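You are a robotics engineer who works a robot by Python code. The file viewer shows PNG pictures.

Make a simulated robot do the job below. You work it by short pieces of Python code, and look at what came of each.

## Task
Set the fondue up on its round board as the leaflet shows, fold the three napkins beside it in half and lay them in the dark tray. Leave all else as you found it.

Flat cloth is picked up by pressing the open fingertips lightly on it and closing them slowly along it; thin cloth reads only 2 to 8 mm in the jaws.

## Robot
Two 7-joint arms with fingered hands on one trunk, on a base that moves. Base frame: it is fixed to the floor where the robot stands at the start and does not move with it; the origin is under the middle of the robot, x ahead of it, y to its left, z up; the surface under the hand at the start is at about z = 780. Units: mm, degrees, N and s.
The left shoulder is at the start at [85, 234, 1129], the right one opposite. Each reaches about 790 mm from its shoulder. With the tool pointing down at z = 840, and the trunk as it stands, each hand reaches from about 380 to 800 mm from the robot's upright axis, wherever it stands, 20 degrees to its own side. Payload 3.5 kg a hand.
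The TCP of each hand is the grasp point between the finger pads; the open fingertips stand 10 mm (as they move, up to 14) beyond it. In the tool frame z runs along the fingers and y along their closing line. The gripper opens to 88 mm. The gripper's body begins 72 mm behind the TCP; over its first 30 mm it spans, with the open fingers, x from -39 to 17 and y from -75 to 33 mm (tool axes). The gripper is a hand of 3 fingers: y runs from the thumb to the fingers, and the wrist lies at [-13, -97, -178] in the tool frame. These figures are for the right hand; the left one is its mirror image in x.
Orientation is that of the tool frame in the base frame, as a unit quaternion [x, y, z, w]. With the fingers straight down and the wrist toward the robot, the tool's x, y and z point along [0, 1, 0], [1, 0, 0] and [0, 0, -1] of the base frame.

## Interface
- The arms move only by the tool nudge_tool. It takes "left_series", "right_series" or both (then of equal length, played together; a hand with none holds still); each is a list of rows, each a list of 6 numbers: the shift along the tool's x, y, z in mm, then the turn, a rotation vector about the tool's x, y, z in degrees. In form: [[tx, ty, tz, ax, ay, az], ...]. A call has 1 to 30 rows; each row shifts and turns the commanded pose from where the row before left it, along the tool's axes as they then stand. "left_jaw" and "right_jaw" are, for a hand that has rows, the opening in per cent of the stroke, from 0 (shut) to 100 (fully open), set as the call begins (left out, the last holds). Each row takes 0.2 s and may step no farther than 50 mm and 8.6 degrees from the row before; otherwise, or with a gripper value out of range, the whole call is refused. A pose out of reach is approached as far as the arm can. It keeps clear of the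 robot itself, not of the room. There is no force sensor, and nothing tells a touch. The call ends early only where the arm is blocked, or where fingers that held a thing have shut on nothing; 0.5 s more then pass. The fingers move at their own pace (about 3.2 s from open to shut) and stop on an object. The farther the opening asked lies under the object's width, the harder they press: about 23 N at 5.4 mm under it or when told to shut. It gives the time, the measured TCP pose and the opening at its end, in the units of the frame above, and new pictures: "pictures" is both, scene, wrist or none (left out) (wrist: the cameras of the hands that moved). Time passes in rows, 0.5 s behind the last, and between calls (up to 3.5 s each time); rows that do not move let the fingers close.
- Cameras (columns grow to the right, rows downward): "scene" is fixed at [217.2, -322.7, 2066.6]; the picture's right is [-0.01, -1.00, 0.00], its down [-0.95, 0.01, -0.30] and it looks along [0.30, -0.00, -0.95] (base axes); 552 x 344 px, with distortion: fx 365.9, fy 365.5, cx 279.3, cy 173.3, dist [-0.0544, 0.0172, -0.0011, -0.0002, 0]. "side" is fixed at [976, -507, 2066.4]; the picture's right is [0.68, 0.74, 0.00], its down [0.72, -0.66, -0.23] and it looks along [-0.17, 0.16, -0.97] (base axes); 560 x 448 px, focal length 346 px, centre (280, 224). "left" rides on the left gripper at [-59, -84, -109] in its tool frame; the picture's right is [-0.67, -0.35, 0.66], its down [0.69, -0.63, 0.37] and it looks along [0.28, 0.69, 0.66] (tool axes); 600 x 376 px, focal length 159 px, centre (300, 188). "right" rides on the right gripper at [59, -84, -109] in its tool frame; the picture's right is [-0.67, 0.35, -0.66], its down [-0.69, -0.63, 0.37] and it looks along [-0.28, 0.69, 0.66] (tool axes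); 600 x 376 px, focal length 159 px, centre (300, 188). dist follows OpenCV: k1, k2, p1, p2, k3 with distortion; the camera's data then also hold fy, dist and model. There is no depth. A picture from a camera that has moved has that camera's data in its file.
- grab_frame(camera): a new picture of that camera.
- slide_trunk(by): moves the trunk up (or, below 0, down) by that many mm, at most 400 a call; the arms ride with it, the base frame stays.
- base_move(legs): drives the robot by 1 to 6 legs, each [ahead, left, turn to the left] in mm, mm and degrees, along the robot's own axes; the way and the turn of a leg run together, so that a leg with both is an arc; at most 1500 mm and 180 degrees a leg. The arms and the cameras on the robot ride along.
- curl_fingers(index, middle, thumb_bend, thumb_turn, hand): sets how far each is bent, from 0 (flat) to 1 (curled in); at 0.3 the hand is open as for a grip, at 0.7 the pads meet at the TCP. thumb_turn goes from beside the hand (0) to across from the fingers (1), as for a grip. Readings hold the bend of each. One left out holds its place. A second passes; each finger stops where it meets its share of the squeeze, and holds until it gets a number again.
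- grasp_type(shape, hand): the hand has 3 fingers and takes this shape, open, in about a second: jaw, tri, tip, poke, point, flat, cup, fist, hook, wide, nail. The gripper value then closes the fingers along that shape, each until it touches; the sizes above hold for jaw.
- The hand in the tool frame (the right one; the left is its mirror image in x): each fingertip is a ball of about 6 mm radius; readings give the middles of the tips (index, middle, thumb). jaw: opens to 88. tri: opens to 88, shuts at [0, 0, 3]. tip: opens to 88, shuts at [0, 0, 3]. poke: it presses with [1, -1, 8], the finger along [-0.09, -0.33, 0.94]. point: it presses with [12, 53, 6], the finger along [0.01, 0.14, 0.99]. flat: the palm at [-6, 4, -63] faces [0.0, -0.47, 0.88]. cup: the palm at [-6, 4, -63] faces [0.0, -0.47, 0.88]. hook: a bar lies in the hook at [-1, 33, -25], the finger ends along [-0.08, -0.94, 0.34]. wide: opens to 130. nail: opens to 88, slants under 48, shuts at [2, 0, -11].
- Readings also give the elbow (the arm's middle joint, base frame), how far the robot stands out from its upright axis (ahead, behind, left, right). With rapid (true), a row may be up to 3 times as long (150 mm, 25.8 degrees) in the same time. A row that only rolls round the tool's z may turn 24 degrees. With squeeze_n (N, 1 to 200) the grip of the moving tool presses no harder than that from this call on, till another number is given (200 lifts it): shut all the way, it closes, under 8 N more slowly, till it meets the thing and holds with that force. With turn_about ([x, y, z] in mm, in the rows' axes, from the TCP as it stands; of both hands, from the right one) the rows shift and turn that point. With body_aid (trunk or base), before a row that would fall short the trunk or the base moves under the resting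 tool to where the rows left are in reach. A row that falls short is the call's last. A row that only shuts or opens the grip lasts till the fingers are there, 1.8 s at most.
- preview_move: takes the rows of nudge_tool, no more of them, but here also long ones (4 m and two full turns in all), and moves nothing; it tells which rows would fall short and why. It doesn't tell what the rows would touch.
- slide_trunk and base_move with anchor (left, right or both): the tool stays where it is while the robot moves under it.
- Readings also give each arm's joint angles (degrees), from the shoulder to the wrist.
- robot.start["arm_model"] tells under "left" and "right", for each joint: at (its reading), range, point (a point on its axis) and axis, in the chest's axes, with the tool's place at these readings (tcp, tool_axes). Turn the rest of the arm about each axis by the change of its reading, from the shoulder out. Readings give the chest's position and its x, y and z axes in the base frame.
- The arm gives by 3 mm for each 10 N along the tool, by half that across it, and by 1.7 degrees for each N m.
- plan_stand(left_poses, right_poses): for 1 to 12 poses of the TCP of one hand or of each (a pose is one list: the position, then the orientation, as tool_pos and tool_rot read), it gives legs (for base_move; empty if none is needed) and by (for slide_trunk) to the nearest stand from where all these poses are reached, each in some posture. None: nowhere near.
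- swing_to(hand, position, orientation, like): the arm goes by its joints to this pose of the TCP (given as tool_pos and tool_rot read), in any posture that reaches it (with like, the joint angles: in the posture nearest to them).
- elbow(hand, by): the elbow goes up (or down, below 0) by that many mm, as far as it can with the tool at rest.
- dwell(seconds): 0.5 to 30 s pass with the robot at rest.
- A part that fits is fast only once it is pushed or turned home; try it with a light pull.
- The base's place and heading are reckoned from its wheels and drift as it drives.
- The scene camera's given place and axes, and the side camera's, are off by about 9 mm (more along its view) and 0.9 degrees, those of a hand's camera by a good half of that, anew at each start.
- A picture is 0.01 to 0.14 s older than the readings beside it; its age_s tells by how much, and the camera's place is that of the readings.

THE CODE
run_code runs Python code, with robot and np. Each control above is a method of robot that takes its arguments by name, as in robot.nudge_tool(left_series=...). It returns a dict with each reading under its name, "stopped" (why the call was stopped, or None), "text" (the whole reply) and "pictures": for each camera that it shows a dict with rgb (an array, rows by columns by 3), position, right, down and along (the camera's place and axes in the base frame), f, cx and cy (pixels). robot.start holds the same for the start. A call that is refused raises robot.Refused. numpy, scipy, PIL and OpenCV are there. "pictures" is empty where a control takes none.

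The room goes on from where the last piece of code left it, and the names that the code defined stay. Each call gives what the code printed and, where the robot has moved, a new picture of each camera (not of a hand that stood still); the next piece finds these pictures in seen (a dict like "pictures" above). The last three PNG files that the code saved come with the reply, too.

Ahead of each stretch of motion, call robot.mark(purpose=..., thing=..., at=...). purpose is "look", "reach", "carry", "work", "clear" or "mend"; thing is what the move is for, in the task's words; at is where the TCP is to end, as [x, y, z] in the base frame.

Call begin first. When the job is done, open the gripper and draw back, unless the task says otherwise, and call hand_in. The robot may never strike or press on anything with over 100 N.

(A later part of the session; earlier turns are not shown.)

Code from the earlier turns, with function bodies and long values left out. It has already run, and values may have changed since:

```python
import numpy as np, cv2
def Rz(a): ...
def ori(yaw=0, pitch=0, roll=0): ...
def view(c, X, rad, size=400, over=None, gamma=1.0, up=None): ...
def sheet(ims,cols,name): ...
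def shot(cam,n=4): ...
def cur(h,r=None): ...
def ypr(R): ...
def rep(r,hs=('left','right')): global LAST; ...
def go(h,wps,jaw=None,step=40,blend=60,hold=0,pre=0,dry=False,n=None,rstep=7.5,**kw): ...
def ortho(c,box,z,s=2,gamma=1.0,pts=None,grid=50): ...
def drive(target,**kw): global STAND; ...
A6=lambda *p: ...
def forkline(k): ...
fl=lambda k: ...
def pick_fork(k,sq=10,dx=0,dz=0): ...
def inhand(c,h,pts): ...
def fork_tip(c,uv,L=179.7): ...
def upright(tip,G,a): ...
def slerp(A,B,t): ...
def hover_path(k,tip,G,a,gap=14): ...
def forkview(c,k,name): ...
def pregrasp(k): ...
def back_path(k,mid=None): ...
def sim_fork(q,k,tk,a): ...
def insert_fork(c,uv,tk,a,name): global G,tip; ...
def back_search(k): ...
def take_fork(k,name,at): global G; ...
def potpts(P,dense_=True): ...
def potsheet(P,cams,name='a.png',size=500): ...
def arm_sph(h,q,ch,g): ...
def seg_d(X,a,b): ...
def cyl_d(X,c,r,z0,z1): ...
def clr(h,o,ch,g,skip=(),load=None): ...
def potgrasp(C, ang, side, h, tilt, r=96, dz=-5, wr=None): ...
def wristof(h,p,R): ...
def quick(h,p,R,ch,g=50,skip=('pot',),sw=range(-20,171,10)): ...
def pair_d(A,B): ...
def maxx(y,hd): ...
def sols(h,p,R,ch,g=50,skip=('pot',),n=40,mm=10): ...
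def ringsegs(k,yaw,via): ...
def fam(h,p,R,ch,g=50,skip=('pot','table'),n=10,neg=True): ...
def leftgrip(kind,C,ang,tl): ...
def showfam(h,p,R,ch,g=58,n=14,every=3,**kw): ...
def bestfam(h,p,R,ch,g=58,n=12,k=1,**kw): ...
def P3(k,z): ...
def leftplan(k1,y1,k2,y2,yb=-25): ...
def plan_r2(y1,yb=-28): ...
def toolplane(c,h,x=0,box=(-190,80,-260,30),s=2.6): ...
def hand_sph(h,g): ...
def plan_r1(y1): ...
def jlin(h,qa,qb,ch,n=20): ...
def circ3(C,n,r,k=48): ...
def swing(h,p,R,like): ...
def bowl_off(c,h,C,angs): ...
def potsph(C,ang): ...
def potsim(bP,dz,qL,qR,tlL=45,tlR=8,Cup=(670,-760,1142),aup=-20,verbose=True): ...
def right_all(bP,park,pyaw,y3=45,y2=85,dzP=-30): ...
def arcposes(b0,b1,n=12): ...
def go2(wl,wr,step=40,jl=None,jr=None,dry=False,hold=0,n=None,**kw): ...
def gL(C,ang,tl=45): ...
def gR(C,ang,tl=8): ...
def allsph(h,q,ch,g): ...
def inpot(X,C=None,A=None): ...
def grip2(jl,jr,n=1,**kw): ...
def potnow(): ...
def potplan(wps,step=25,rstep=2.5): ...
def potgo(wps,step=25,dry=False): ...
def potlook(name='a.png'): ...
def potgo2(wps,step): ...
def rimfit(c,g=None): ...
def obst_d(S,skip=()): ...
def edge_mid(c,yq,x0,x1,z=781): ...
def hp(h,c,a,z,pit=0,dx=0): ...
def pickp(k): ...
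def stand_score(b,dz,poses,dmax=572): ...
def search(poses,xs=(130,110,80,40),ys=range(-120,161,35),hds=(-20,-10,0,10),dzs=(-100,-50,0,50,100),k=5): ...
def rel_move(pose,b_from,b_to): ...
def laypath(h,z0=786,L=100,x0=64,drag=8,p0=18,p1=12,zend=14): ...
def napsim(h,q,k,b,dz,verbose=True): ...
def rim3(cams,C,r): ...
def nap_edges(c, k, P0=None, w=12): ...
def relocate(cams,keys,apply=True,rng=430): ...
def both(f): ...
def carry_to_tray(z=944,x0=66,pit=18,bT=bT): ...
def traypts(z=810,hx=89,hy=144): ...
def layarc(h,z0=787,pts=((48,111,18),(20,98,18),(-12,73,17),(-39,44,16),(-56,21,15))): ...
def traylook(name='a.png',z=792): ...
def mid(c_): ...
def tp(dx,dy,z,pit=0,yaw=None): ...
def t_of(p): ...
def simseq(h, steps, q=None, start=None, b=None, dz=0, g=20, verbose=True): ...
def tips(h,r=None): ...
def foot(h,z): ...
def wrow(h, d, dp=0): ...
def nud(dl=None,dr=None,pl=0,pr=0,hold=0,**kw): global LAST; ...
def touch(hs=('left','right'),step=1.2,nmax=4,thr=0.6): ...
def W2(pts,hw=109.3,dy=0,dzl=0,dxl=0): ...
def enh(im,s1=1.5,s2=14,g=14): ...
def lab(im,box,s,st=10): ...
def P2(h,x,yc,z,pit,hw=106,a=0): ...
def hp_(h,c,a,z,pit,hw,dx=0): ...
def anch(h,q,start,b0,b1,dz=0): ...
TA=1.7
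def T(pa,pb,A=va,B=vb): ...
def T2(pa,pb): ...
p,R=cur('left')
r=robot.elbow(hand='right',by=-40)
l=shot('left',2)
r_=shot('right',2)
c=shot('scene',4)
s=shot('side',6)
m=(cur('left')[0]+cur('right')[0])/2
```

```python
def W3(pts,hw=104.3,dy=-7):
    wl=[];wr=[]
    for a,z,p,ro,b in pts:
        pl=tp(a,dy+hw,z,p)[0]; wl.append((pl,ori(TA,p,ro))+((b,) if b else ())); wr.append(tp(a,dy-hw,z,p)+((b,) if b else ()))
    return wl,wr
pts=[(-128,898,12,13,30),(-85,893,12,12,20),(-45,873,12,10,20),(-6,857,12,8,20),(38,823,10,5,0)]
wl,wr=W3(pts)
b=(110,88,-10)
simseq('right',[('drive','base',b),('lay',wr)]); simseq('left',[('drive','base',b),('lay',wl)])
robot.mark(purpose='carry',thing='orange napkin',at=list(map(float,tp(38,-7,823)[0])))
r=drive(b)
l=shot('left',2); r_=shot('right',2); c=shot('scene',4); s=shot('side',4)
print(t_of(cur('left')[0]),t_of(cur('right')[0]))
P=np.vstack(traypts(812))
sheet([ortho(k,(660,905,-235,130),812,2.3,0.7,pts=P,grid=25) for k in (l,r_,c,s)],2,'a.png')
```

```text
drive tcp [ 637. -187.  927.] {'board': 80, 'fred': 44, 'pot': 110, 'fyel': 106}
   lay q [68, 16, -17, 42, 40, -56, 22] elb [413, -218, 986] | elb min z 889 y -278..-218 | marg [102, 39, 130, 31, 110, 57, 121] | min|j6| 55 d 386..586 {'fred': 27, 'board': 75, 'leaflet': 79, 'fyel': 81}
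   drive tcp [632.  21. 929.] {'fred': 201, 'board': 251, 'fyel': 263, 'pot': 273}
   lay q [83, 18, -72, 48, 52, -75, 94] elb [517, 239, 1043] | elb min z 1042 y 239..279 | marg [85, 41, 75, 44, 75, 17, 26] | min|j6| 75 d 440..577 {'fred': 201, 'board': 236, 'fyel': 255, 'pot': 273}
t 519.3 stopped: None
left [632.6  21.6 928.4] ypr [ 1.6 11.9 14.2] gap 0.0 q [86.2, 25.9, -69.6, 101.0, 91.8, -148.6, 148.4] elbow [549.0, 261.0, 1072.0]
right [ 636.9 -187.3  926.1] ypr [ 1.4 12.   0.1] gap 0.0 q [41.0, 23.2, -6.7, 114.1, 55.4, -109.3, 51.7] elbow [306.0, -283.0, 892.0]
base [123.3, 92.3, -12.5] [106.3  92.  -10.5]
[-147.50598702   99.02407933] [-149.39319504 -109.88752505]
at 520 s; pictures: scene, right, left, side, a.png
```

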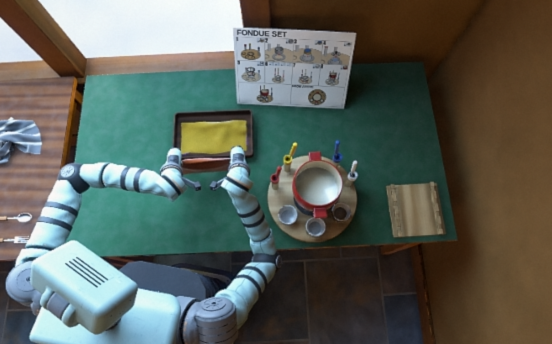

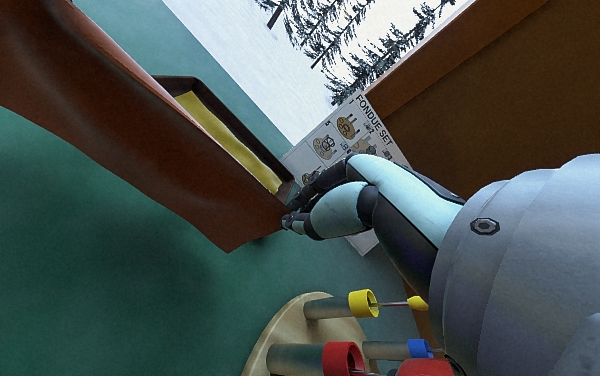

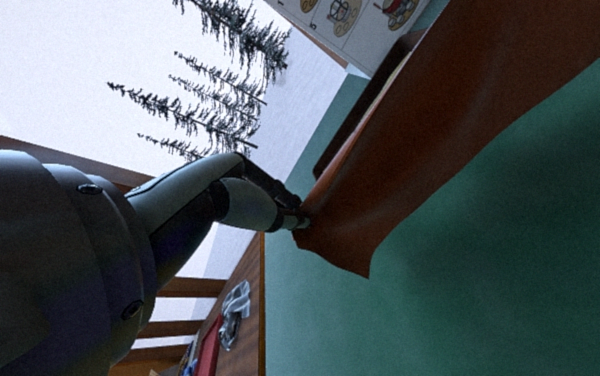

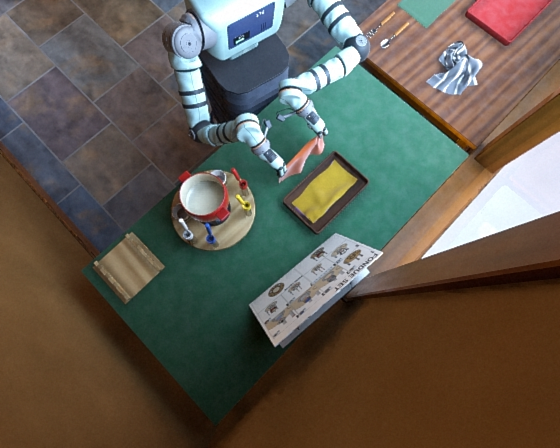

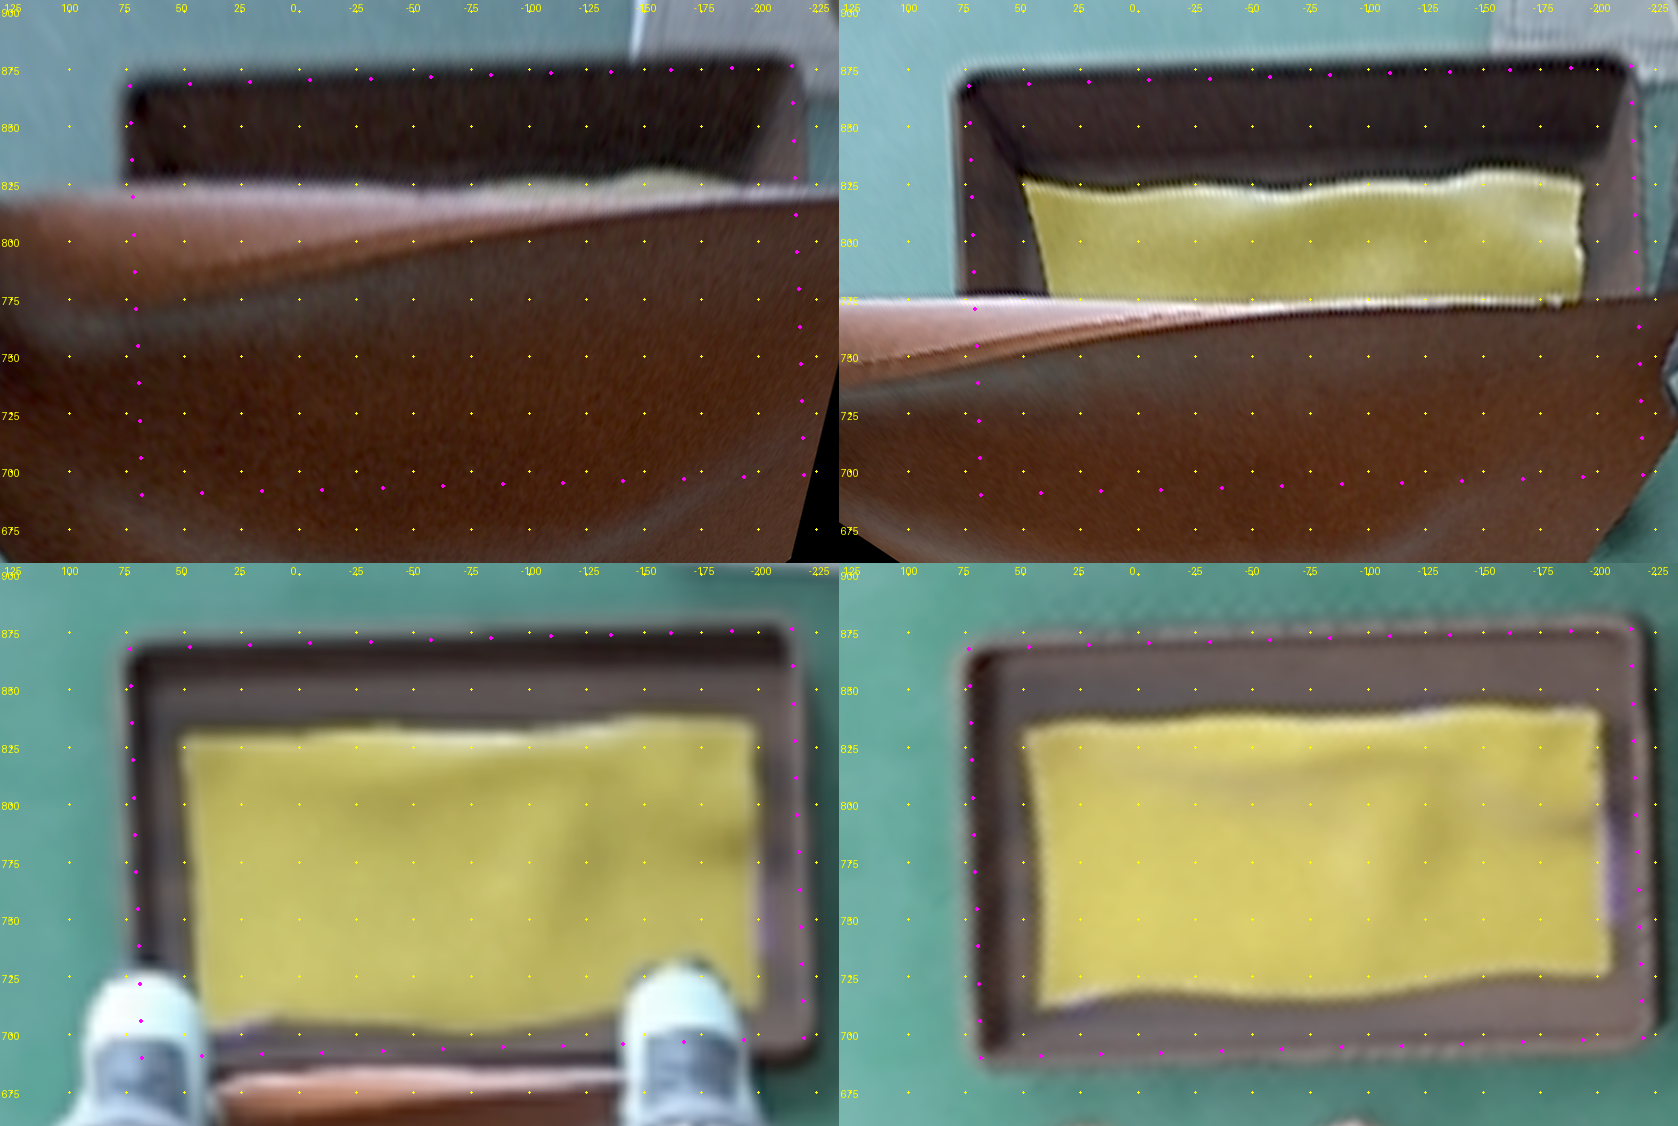

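```python
pts=[(-136,893,12,13,20),(-85,886,12,12,20),(-45,868,12,10,20),(-14,854,12,8,0)]
wl,wr=W3(pts,hw=104.4,dy=-6)
r=go2(wl,wr,step=11)
l,r_,c,s=traylook(z=796)
```

```text
t 523.7 stopped: None
left [766.2  26.1 854.5] ypr [ 1.7 11.9  7.8] gap 0.0 q [82.3, 24.3, -71.4, 71.3, 55.4, -96.9, 109.3] elbow [544.0, 261.0, 1048.0]
right [ 772.5 -181.3  854.8] ypr [ 1.3 12.  -0.1] gap 0.0 q [55.3, 19.7, -14.1, 72.5, 40.2, -73.6, 33.6] elbow [370.0, -256.0, 936.0]
at 524 s; pictures: scene, right, left, side, a.png, b.png
```

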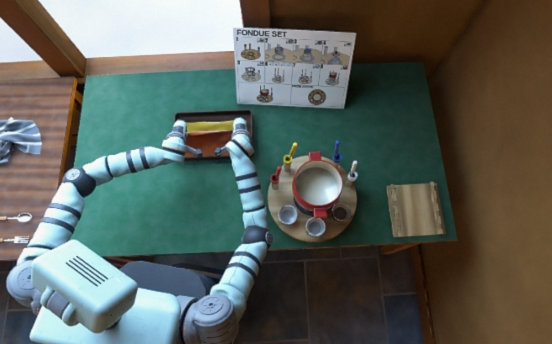

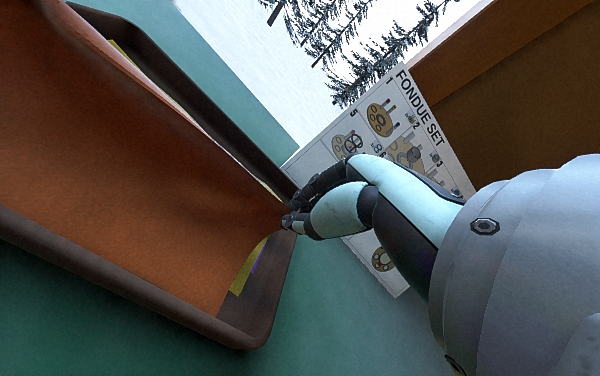

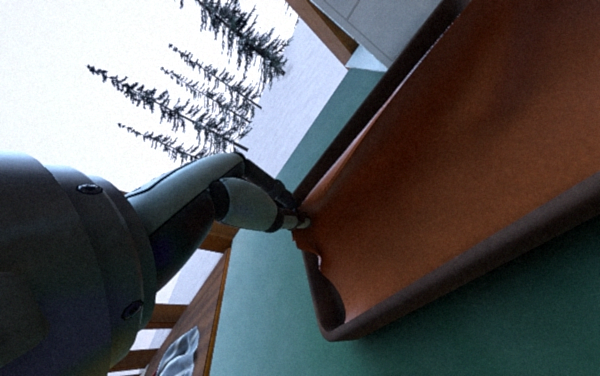

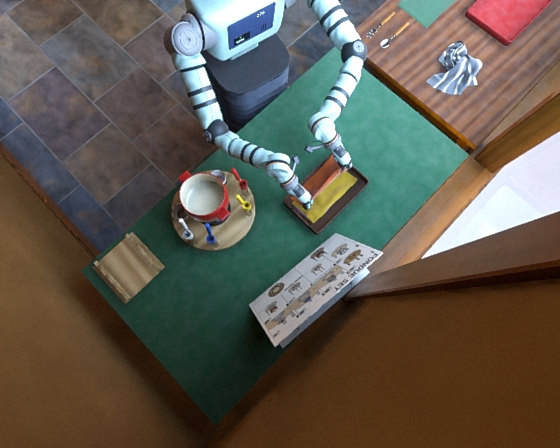

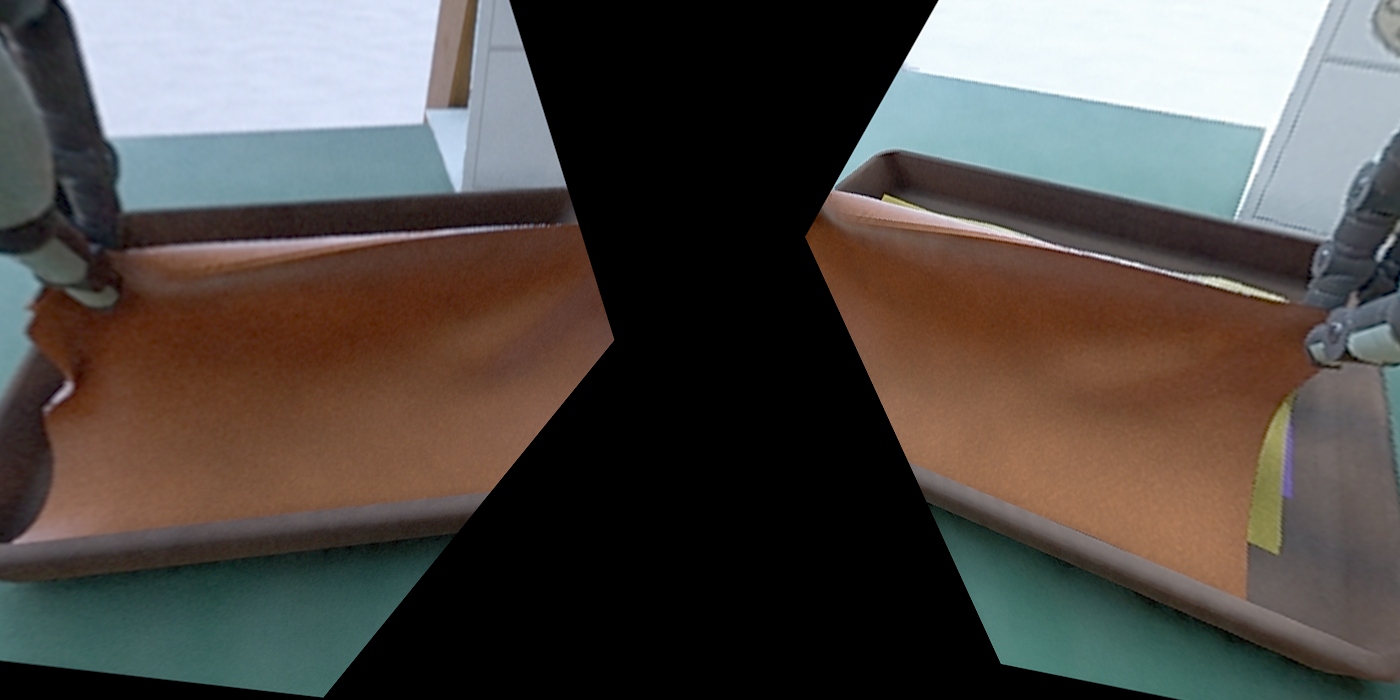

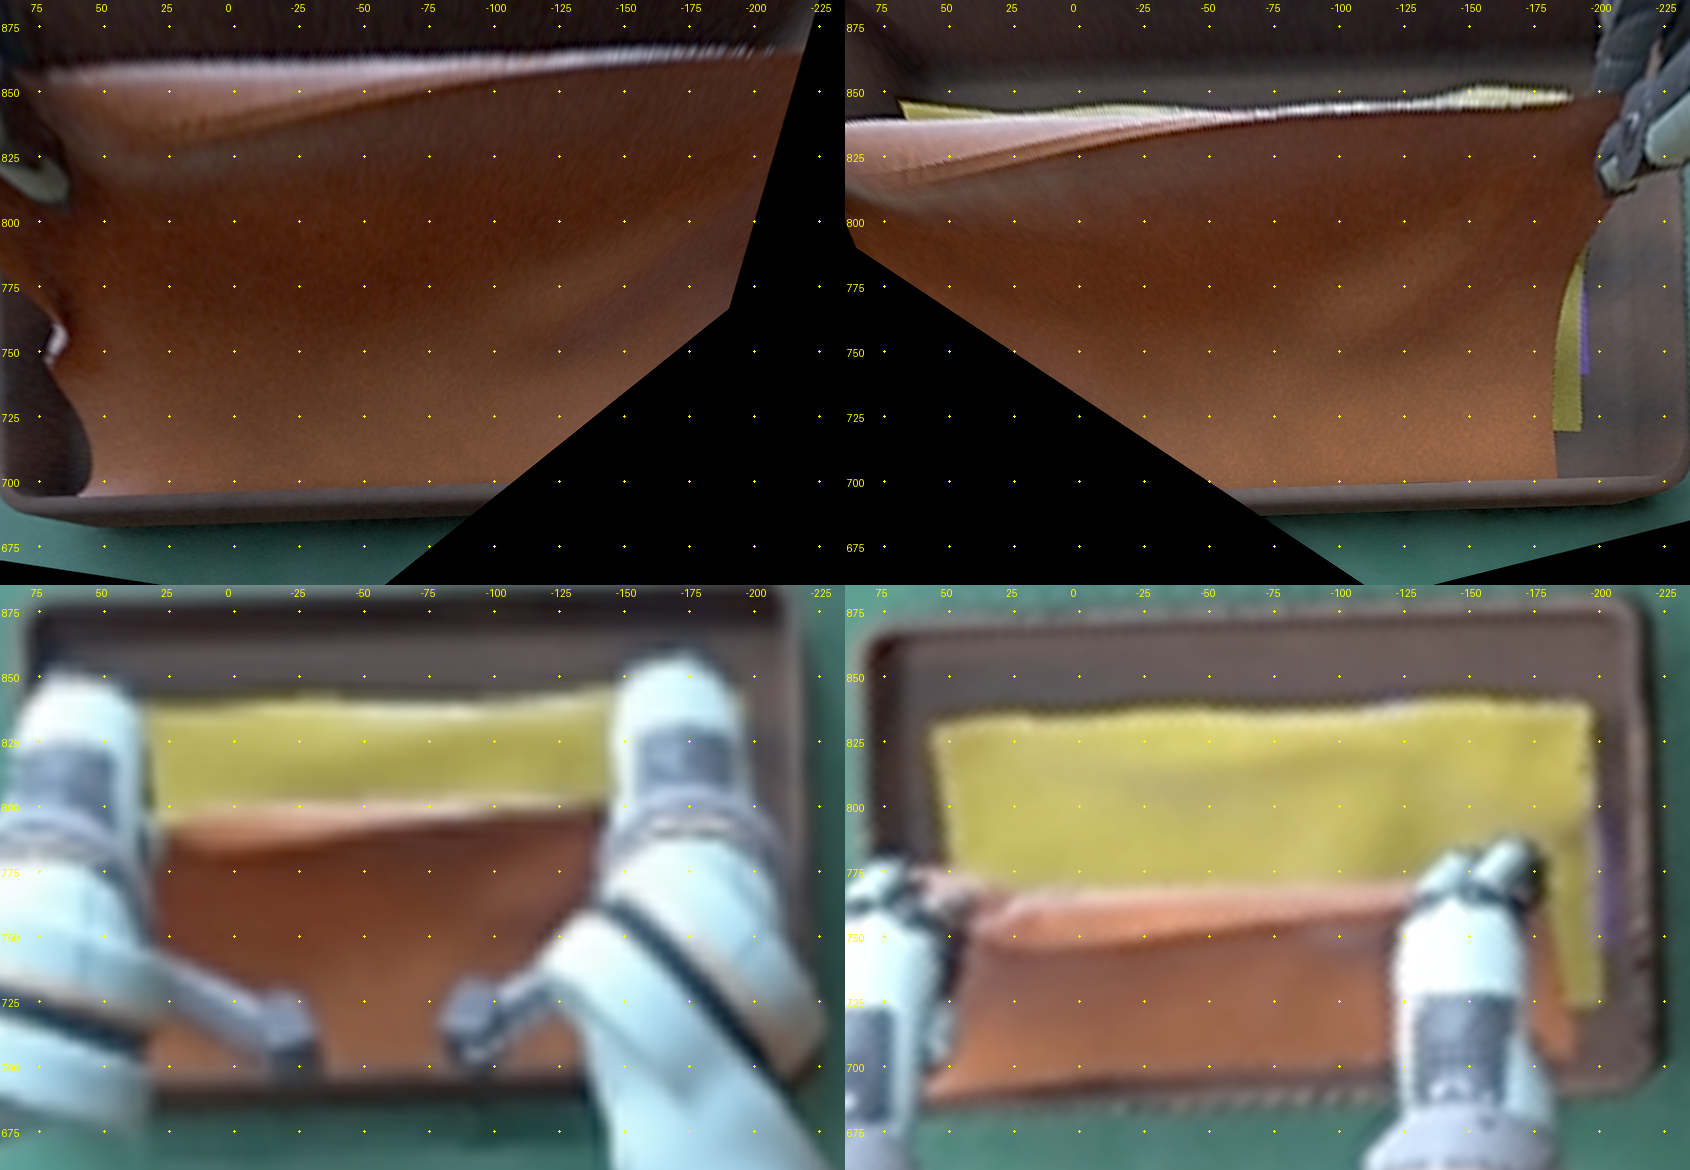

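```python
pts=[(22,837,12,6,20),(43,822,12,3,0)]
wl,wr=W3(pts,hw=104.4,dy=-11)
r=go2(wl,wr,step=10)
l,r_,c,s=traylook(z=800)
```

```text
t 525.8 stopped: None
left [823.4  22.  822.1] ypr [ 1.8 11.9  3.1] gap 0.0 q [82.9, 18.0, -72.4, 49.0, 48.4, -73.1, 96.6] elbow [535.0, 229.0, 1041.0]
right [ 830.2 -186.8  821.6] ypr [ 2.  11.9 -0. ] gap 0.0 q [67.9, 16.5, -16.6, 41.2, 39.5, -52.2, 19.6] elbow [414.0, -228.0, 986.0]
at 526 s; pictures: scene, right, left, side, a.png, b.png
```

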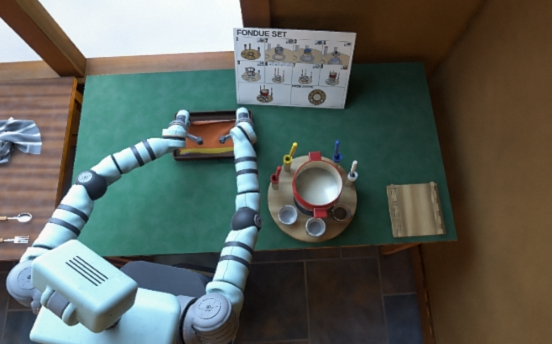

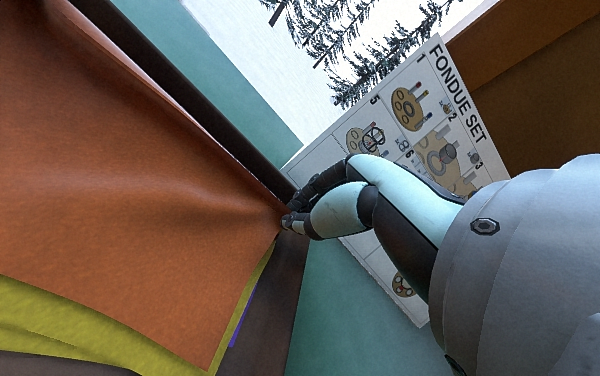

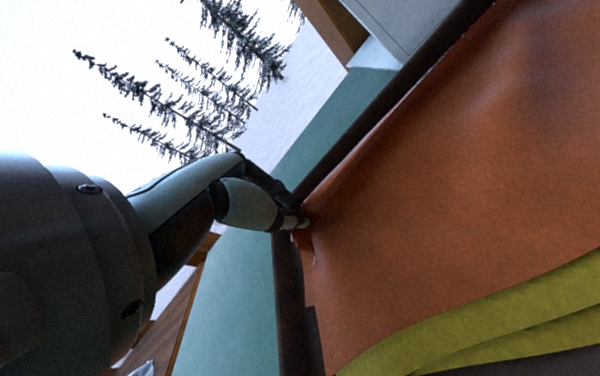

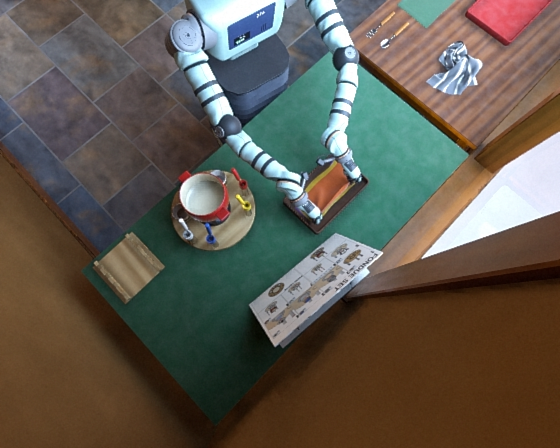

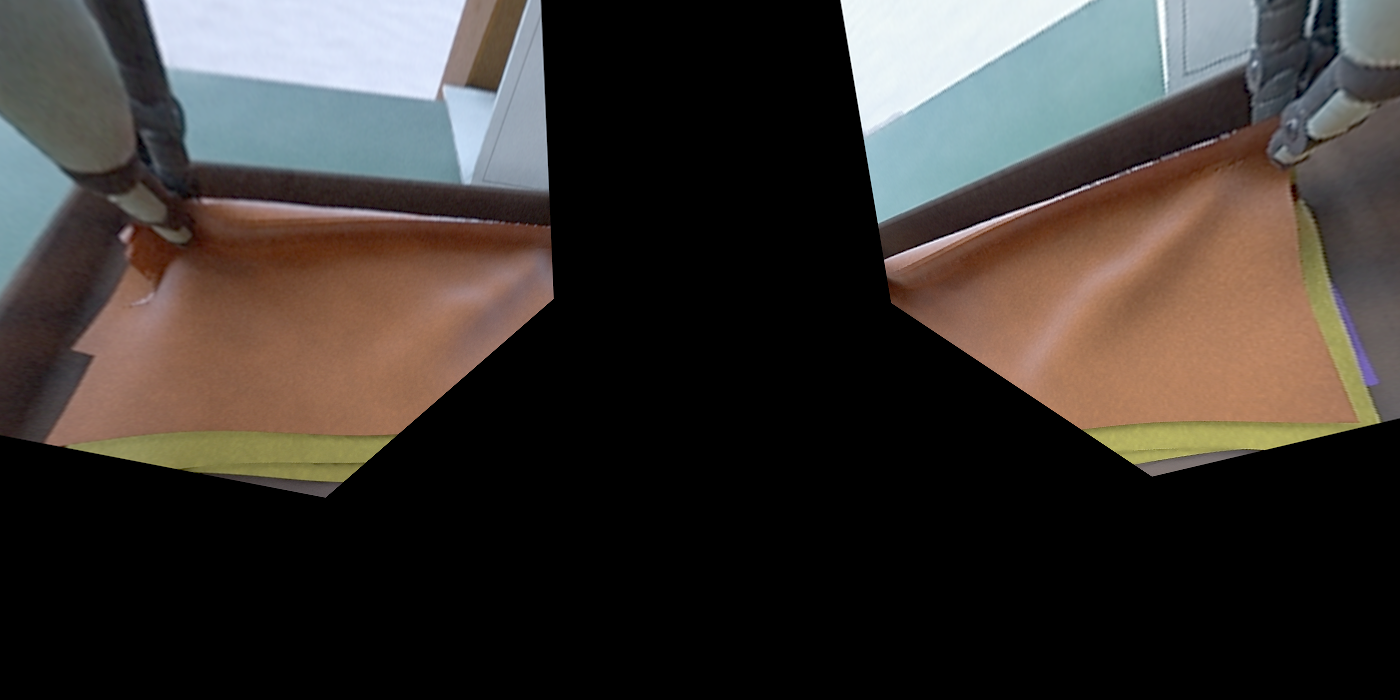

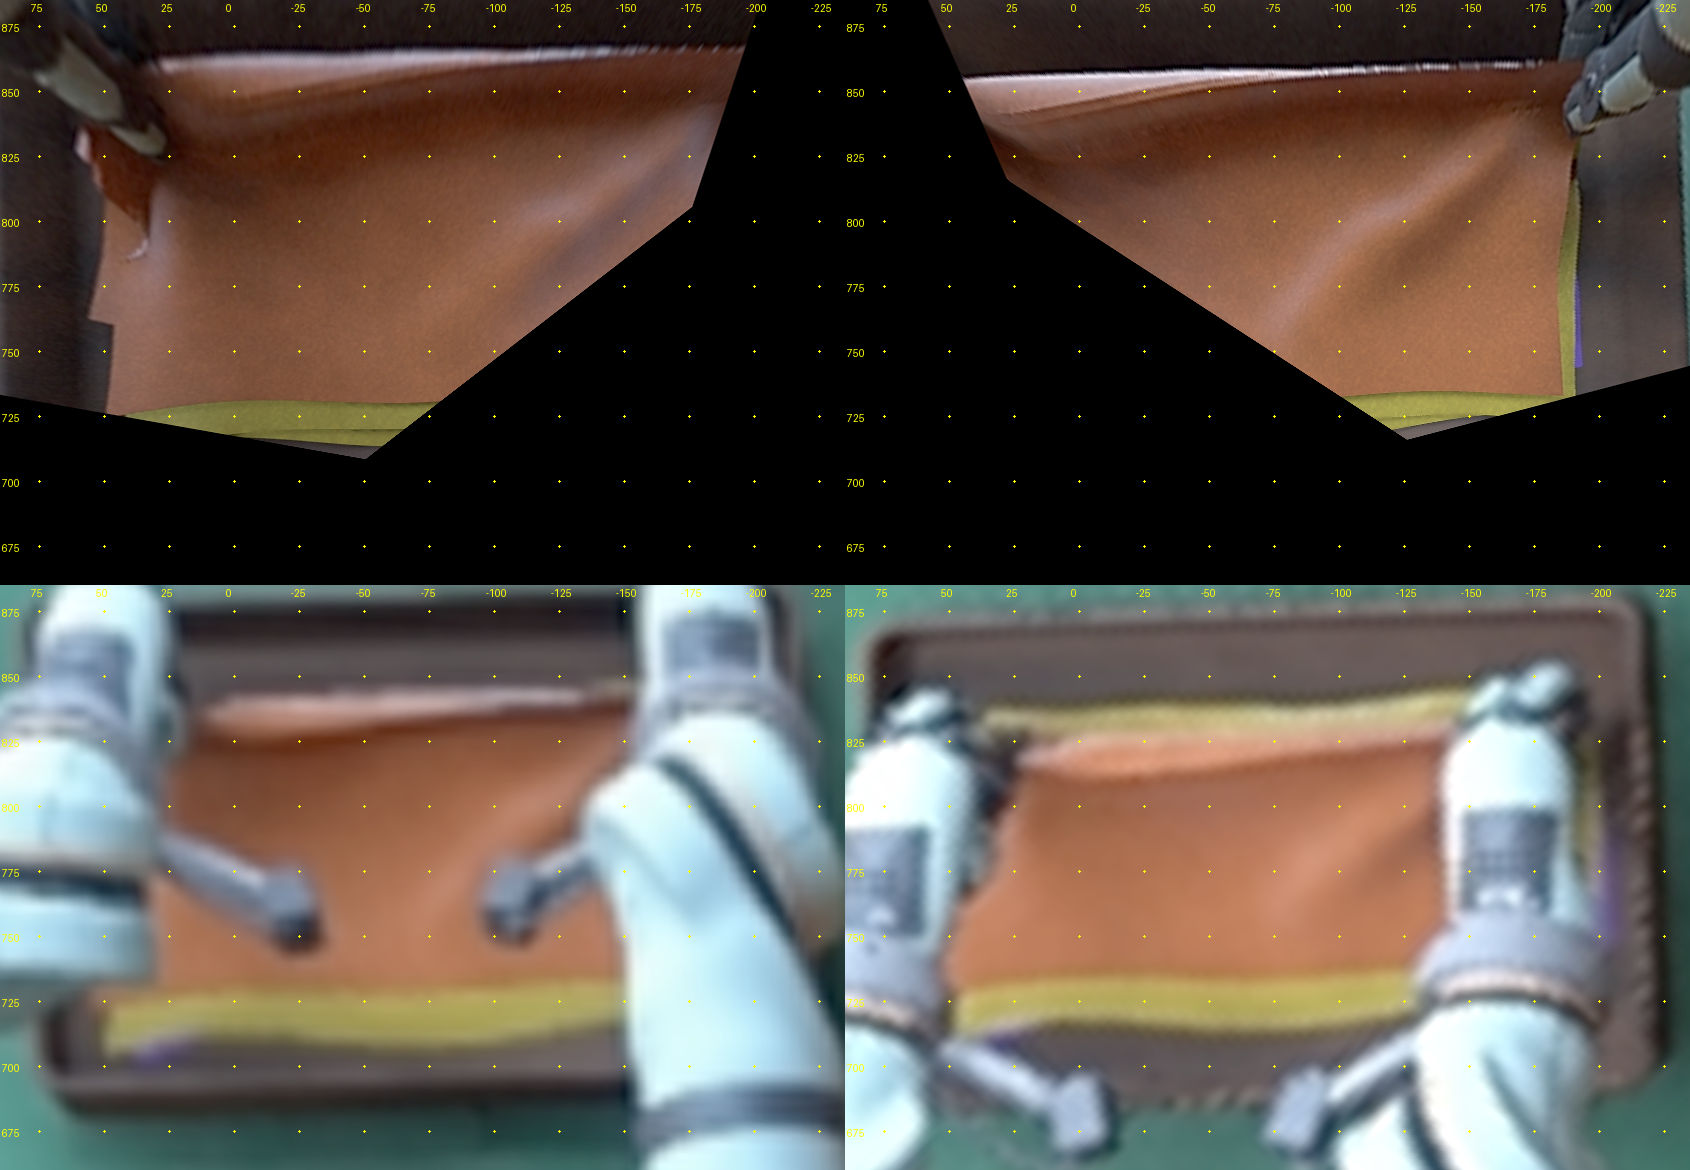

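```python
l=shot('left',5); r_=shot('right',3); s=shot('side',8); c=shot('scene',8)
va=view(l,[785,35,805],60,900,gamma=0.55); vb=view(r_,[785,35,805],60,900,gamma=0.6)
sheet([va[0],vb[0]],2,'a.png')
sheet([view(s,[785,35,805],80,800,gamma=0.8)[0],view(c,[785,35,805],80,800,gamma=0.8)[0]],2,'b.png')
print(tips('left').round(1),tips('right').round(1))
```

```text
[[827.8  16.8 818.2]
 [824.4  32.5 817.6]
 [816.8  20.5 816.3]] [[ 837.8 -181.2  822.1]
 [ 834.5 -196.1  818.7]
 [ 825.4 -186.8  817.8]]
at 526 s; pictures: a.png, b.png
```

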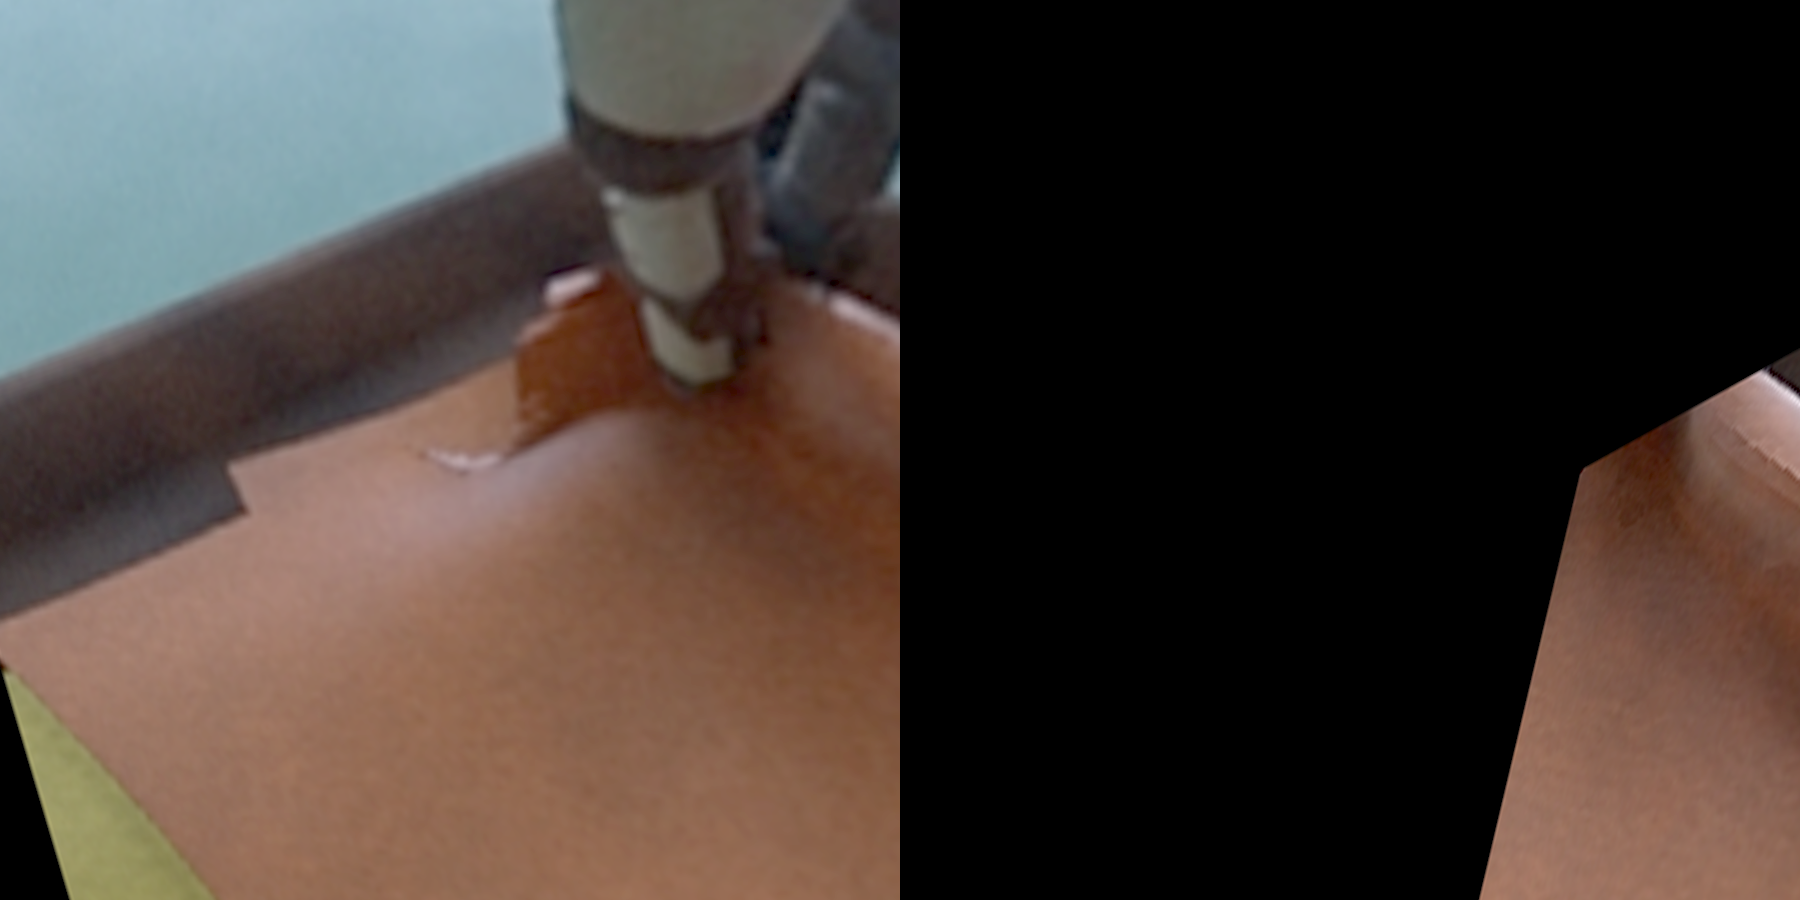

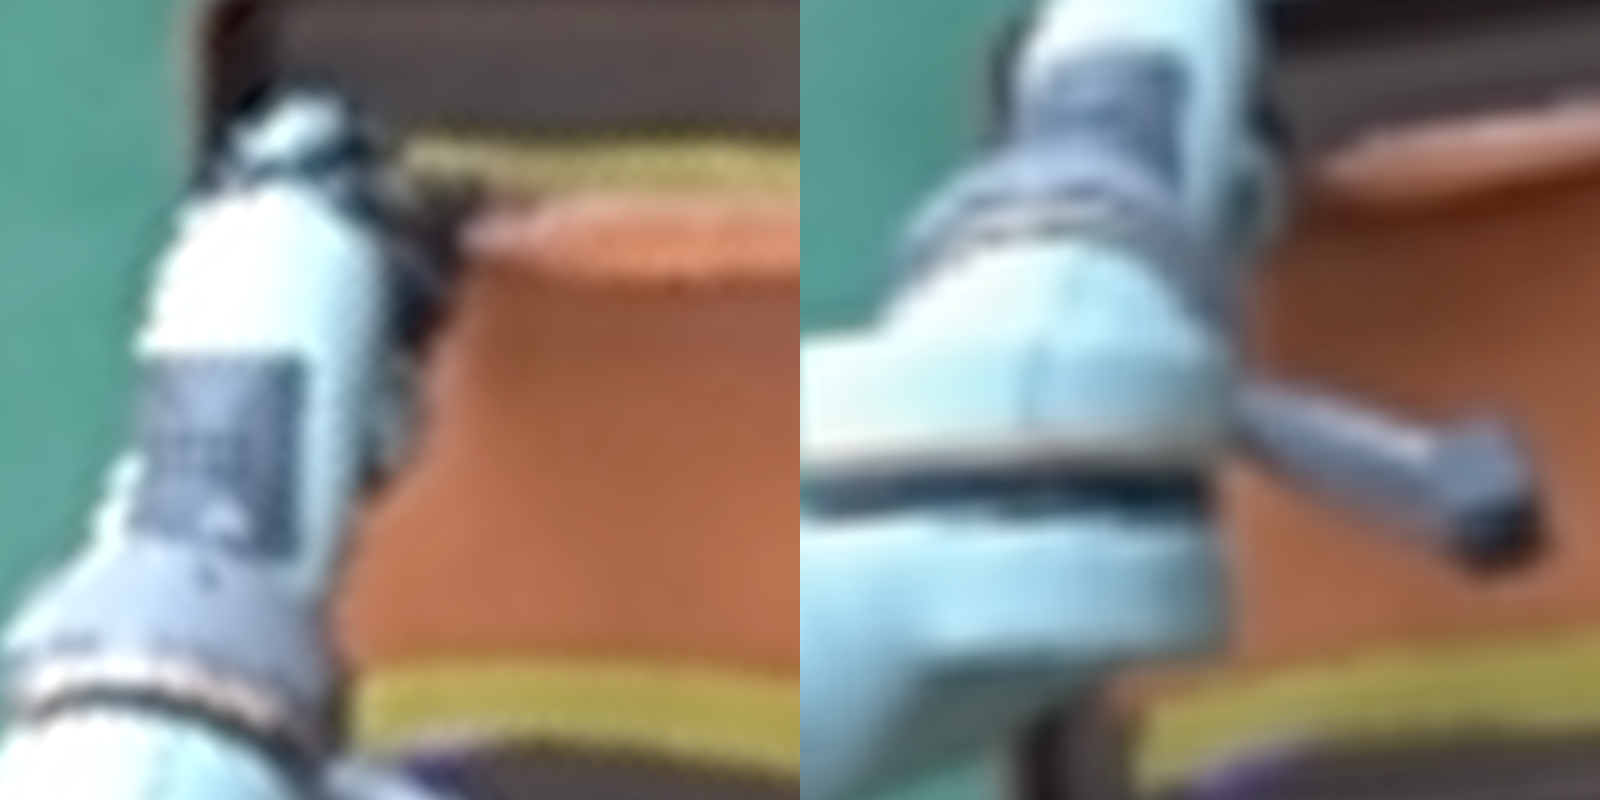

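```python
def pair(xc,yc,zl,zr,pit,rol=0,a=0,sep=208.8,b=0,pitr=None):
    hw=np.sqrt(sep**2-(zl-zr)**2)/2; v=Rz(a).apply([0,hw,0]); e=(b,) if b else ()
    return (np.array([xc+v[0],yc+v[1],zl]),ori(a,pit,rol))+e,(np.array([xc-v[0],yc-v[1],zr]),ori(a,pit if pitr is None else pitr))+e
seq=[pair(805,-83,870,870,12,7,1.7,b=25),pair(760,-80,935,935,12,10,1.5,b=40),pair(600,40,935,935,8,10,0,b=60),pair(555,110,915,925,5,8,0)]
seq2=[pair(555,40,800,878,0,0,0)]
for i,h in enumerate(('left','right')):
    simseq(h,[('out',[x[i] for x in seq]),('down',[x[i] for x in seq2])])
go2([x[0] for x in seq],[x[1] for x in seq],step=20,dry=True)
```

```text
   out q [71, 66, -64, 144, 89, -133, 143] elb [474, 486, 1091] | elb min z 1043 y 243..486 | marg [83, 41, 75, 0, 71, 26, 26] | min|j6| 75 d 257..574 {'fred': 219, 'fyel': 252, 'board': 257, 'pot': 302}
   down q [59, 49, -70, 128, 64, -118, 137] elb [474, 435, 994] | elb min z 993 y 435..483 | marg [100, 72, 77, 1, 76, 32, 29] | min|j6| 117 d 259..323 {'board': 352, 'fred': 366, 'pot': 424, 'fyel': 431}
   out q [41, -7, -25, 122, 47, -147, 79] elb [302, -111, 866] | elb min z 866 y -253..-110 | marg [103, 16, 122, 22, 113, 17, 93] | min|j6| 54 d 346..583 {'fred': 18, 'fyel': 70, 'leaflet': 78, 'board': 87}
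   down q [35, 2, -19, 122, 52, -140, 73] elb [281, -165, 850] | elb min z 849 y -164..-116 | marg [101, 16, 123, 21, 112, 18, 93] | min|j6| 139 d 343..345 {'board': 165, 'fred': 194, 'pot': 241, 'stand': 251}
22 rows; every row is in reach
left fingertips at the last pose, as now bent (base frame): [[579.0, 194.0, 909.0], [577.0, 210.0, 910.0], [568.0, 199.0, 909.0]]
right fingertips at the last pose, as now bent (base frame): [[576.0, -6.0, 923.0], [570.0, -20.0, 921.0], [562.0, -10.0, 921.0]]
at 526 s; pictures: scene, side
```

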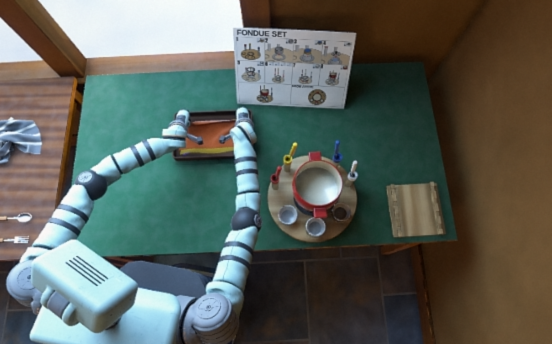

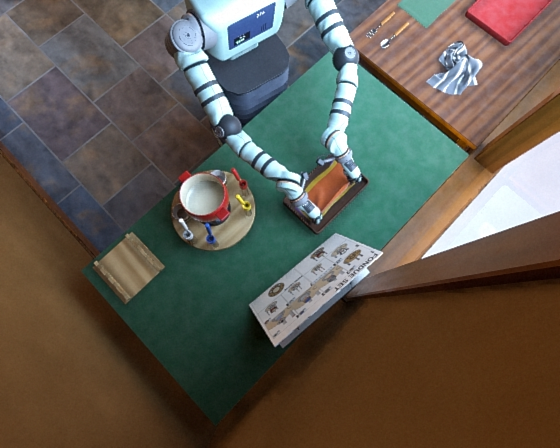

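```python
for xc,yc in [(690,230),(660,200),(640,190)]:
    print(xc,yc)
    seq=[pair(805,-83,870,870,12,7,1.7,b=25),pair(770,-70,935,935,12,10,1.5,b=40),pair(xc-20,yc+30,925,930,5,8,0)]
    seq2=[pair(xc,yc,795,878,0,0,0)]
    for i,h in enumerate(('left','right')):
        simseq(h,[('out',[x[i] for x in seq]),('down',[x[i] for x in seq2])])
```

```text
690 230
   out q [57, 92, -53, 123, 71, -79, 90] elb [378, 572, 1149] | elb min z 1043 y 243..572 | marg [83, 41, 75, 21, 92, 52, 61] | min|j6| 75 d 345..574 {'fred': 230, 'board': 257, 'fyel': 259, 'pot': 310}
   down q [50, 75, -58, 108, 57, -66, 89] elb [411, 545, 1064] | elb min z 1063 y 545..571 | marg [113, 56, 89, 21, 94, 86, 81] | min|j6| 66 d 347..402 {'board': 531, 'fred': 536, 'fyel': 582, 'pot': 607}
   out q [69, -16, -27, 73, 30, -113, 77] elb [381, -46, 969] | elb min z 944 y -245..-46 | marg [101, 7, 120, 42, 118, 51, 95] | min|j6| 54 d 488..583 {'fred': 20, 'fyel': 72, 'leaflet': 78, 'pot': 90}
   down q [69, -13, -27, 65, 32, -104, 73] elb [387, -63, 967] | elb min z 966 y -63..-48 | marg [101, 7, 120, 63, 132, 52, 95] | min|j6| 104 d 523..542 {'board': 226, 'fred': 241, 'pot': 275, 'stand': 290}
660 200
   out q [58, 90, -53, 131, 72, -88, 100] elb [385, 569, 1143] | elb min z 1043 y 243..568 | marg [83, 41, 75, 13, 90, 50, 58] | min|j6| 75 d 313..574 {'fred': 230, 'board': 257, 'fyel': 259, 'pot': 310}
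   down q [49, 74, -59, 116, 55, -74, 98] elb [413, 542, 1056] | elb min z 1056 y 541..567 | marg [112, 57, 88, 14, 93, 77, 72] | min|j6| 74 d 316..374 {'board': 500, 'fred': 506, 'fyel': 556, 'pot': 575}
   out q [60, -15, -27, 87, 32, -123, 78] elb [362, -59, 936] | elb min z 929 y -245..-59 | marg [103, 8, 120, 42, 118, 41, 94] | min|j6| 54 d 467..583 {'fred': 20, 'fyel': 72, 'leaflet': 78, 'pot': 90}
   down q [60, -11, -27, 80, 34, -114, 74] elb [367, -82, 931] | elb min z 931 y -82..-62 | marg [110, 8, 120, 58, 130, 42, 95] | min|j6| 114 d 482..501 {'board': 203, 'fred': 242, 'pot': 266, 'stand': 277}
640 190
   out q [58, 90, -53, 135, 72, -92, 105] elb [385, 569, 1143] | elb min z 1043 y 243..568 | marg [83, 41, 75, 9, 88, 48, 56] | min|j6| 75 d 293..574 {'fred': 230, 'board': 257, 'fyel': 259, 'pot': 310}
   down q [49, 74, -59, 120, 54, -78, 103] elb [411, 543, 1054] | elb min z 1054 y 542..567 | marg [112, 57, 88, 9, 93, 73, 67] | min|j6| 77 d 296..356 {'board': 490, 'fred': 497, 'fyel': 549, 'pot': 565}
   out q [56, -15, -28, 94, 33, -128, 79] elb [350, -61, 921] | elb min z 918 y -245..-60 | marg [103, 8, 119, 42, 118, 36, 93] | min|j6| 54 d 451..583 {'fred': 20, 'fyel': 72, 'leaflet': 78, 'pot': 90}
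   down q [55, -10, -28, 87, 35, -119, 75] elb [354, -87, 915] | elb min z 915 y -86..-64 | marg [114, 8, 119, 51, 129, 37, 94] | min|j6| 119 d 460..479 {'board': 200, 'fred': 247, 'pot': 268, 'stand': 278}
at 526 s; pictures: none, as the robot has not moved
```

```python
robot.mark(purpose='mend',thing='orange napkin',at=[667,219,942])
seq=[pair(808,-83,862,862,12,6,1.7,b=25),pair(772,-82,910,910,10,9,1.7,b=30),pair(765,-78,944,944,8,11,1.5)]
bM=(-5,340,-7)
for i,h in enumerate(('left','right')):
    simseq(h,[('out',[x[i] for x in seq]),('drive','base',bM),('down',[pair(670,210,795,878,0,0,3)[i]])])
r=go2([x[0] for x in seq],[x[1] for x in seq],step=15)
l,r_,c,s=traylook(z=800)
```

```text
out q [90, 25, -64, 72, 70, -111, 106] elb [530, 266, 1092] | elb min z 1043 y 243..266 | marg [80, 41, 75, 49, 94, 53, 66] | min|j6| 75 d 531..574 {'fred': 215, 'fyel': 246, 'board': 257, 'pot': 301}
   drive tcp [654. 313. 944.] {'fred': 244, 'fyel': 280, 'board': 314, 'pot': 333}
   down q [78, 21, -67, 58, 59, -79, 93] elb [391, 537, 1024] | elb min z 1023 y 536..543 | marg [81, 44, 80, 56, 94, 55, 67] | min|j6| 78 d 532..560 {'fred': 483, 'board': 503, 'fyel': 534, 'pot': 564}
   out q [64, 21, -10, 75, 51, -94, 39] elb [393, -249, 977] | elb min z 963 y -250..-222 | marg [103, 40, 131, 42, 113, 70, 133] | min|j6| 54 d 520..583 {'fred': 16, 'fyel': 70, 'leaflet': 78, 'pot': 87}
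   drive tcp [672. 105. 944.] {'fred': 56, 'fyel': 119, 'pot': 128, 'board': 128}
   down q [65, 18, -12, 63, 49, -90, 39] elb [306, 35, 976] | elb min z 975 y 18..34 | marg [105, 41, 135, 61, 113, 70, 133] | min|j6| 90 d 523..549 {'fred': 310, 'board': 329, 'fyel': 373, 'pot': 377}
t 528.4 stopped: None
left [761.7  26.6 943.7] ypr [ 1.5  8.3 11. ] gap 0.0 q [90.6, 26.3, -66.4, 72.8, 70.9, -109.6, 106.5] elbow [552.0, 255.0, 1098.0]
right [ 766.9 -182.3  944. ] ypr [1.8 8.4 0.1] gap 0.0 q [63.6, 20.8, -9.4, 75.7, 50.7, -93.6, 39.2] elbow [398.0, -257.0, 975.0]
at 529 s; pictures: scene, right, left, side, a.png, b.png
```

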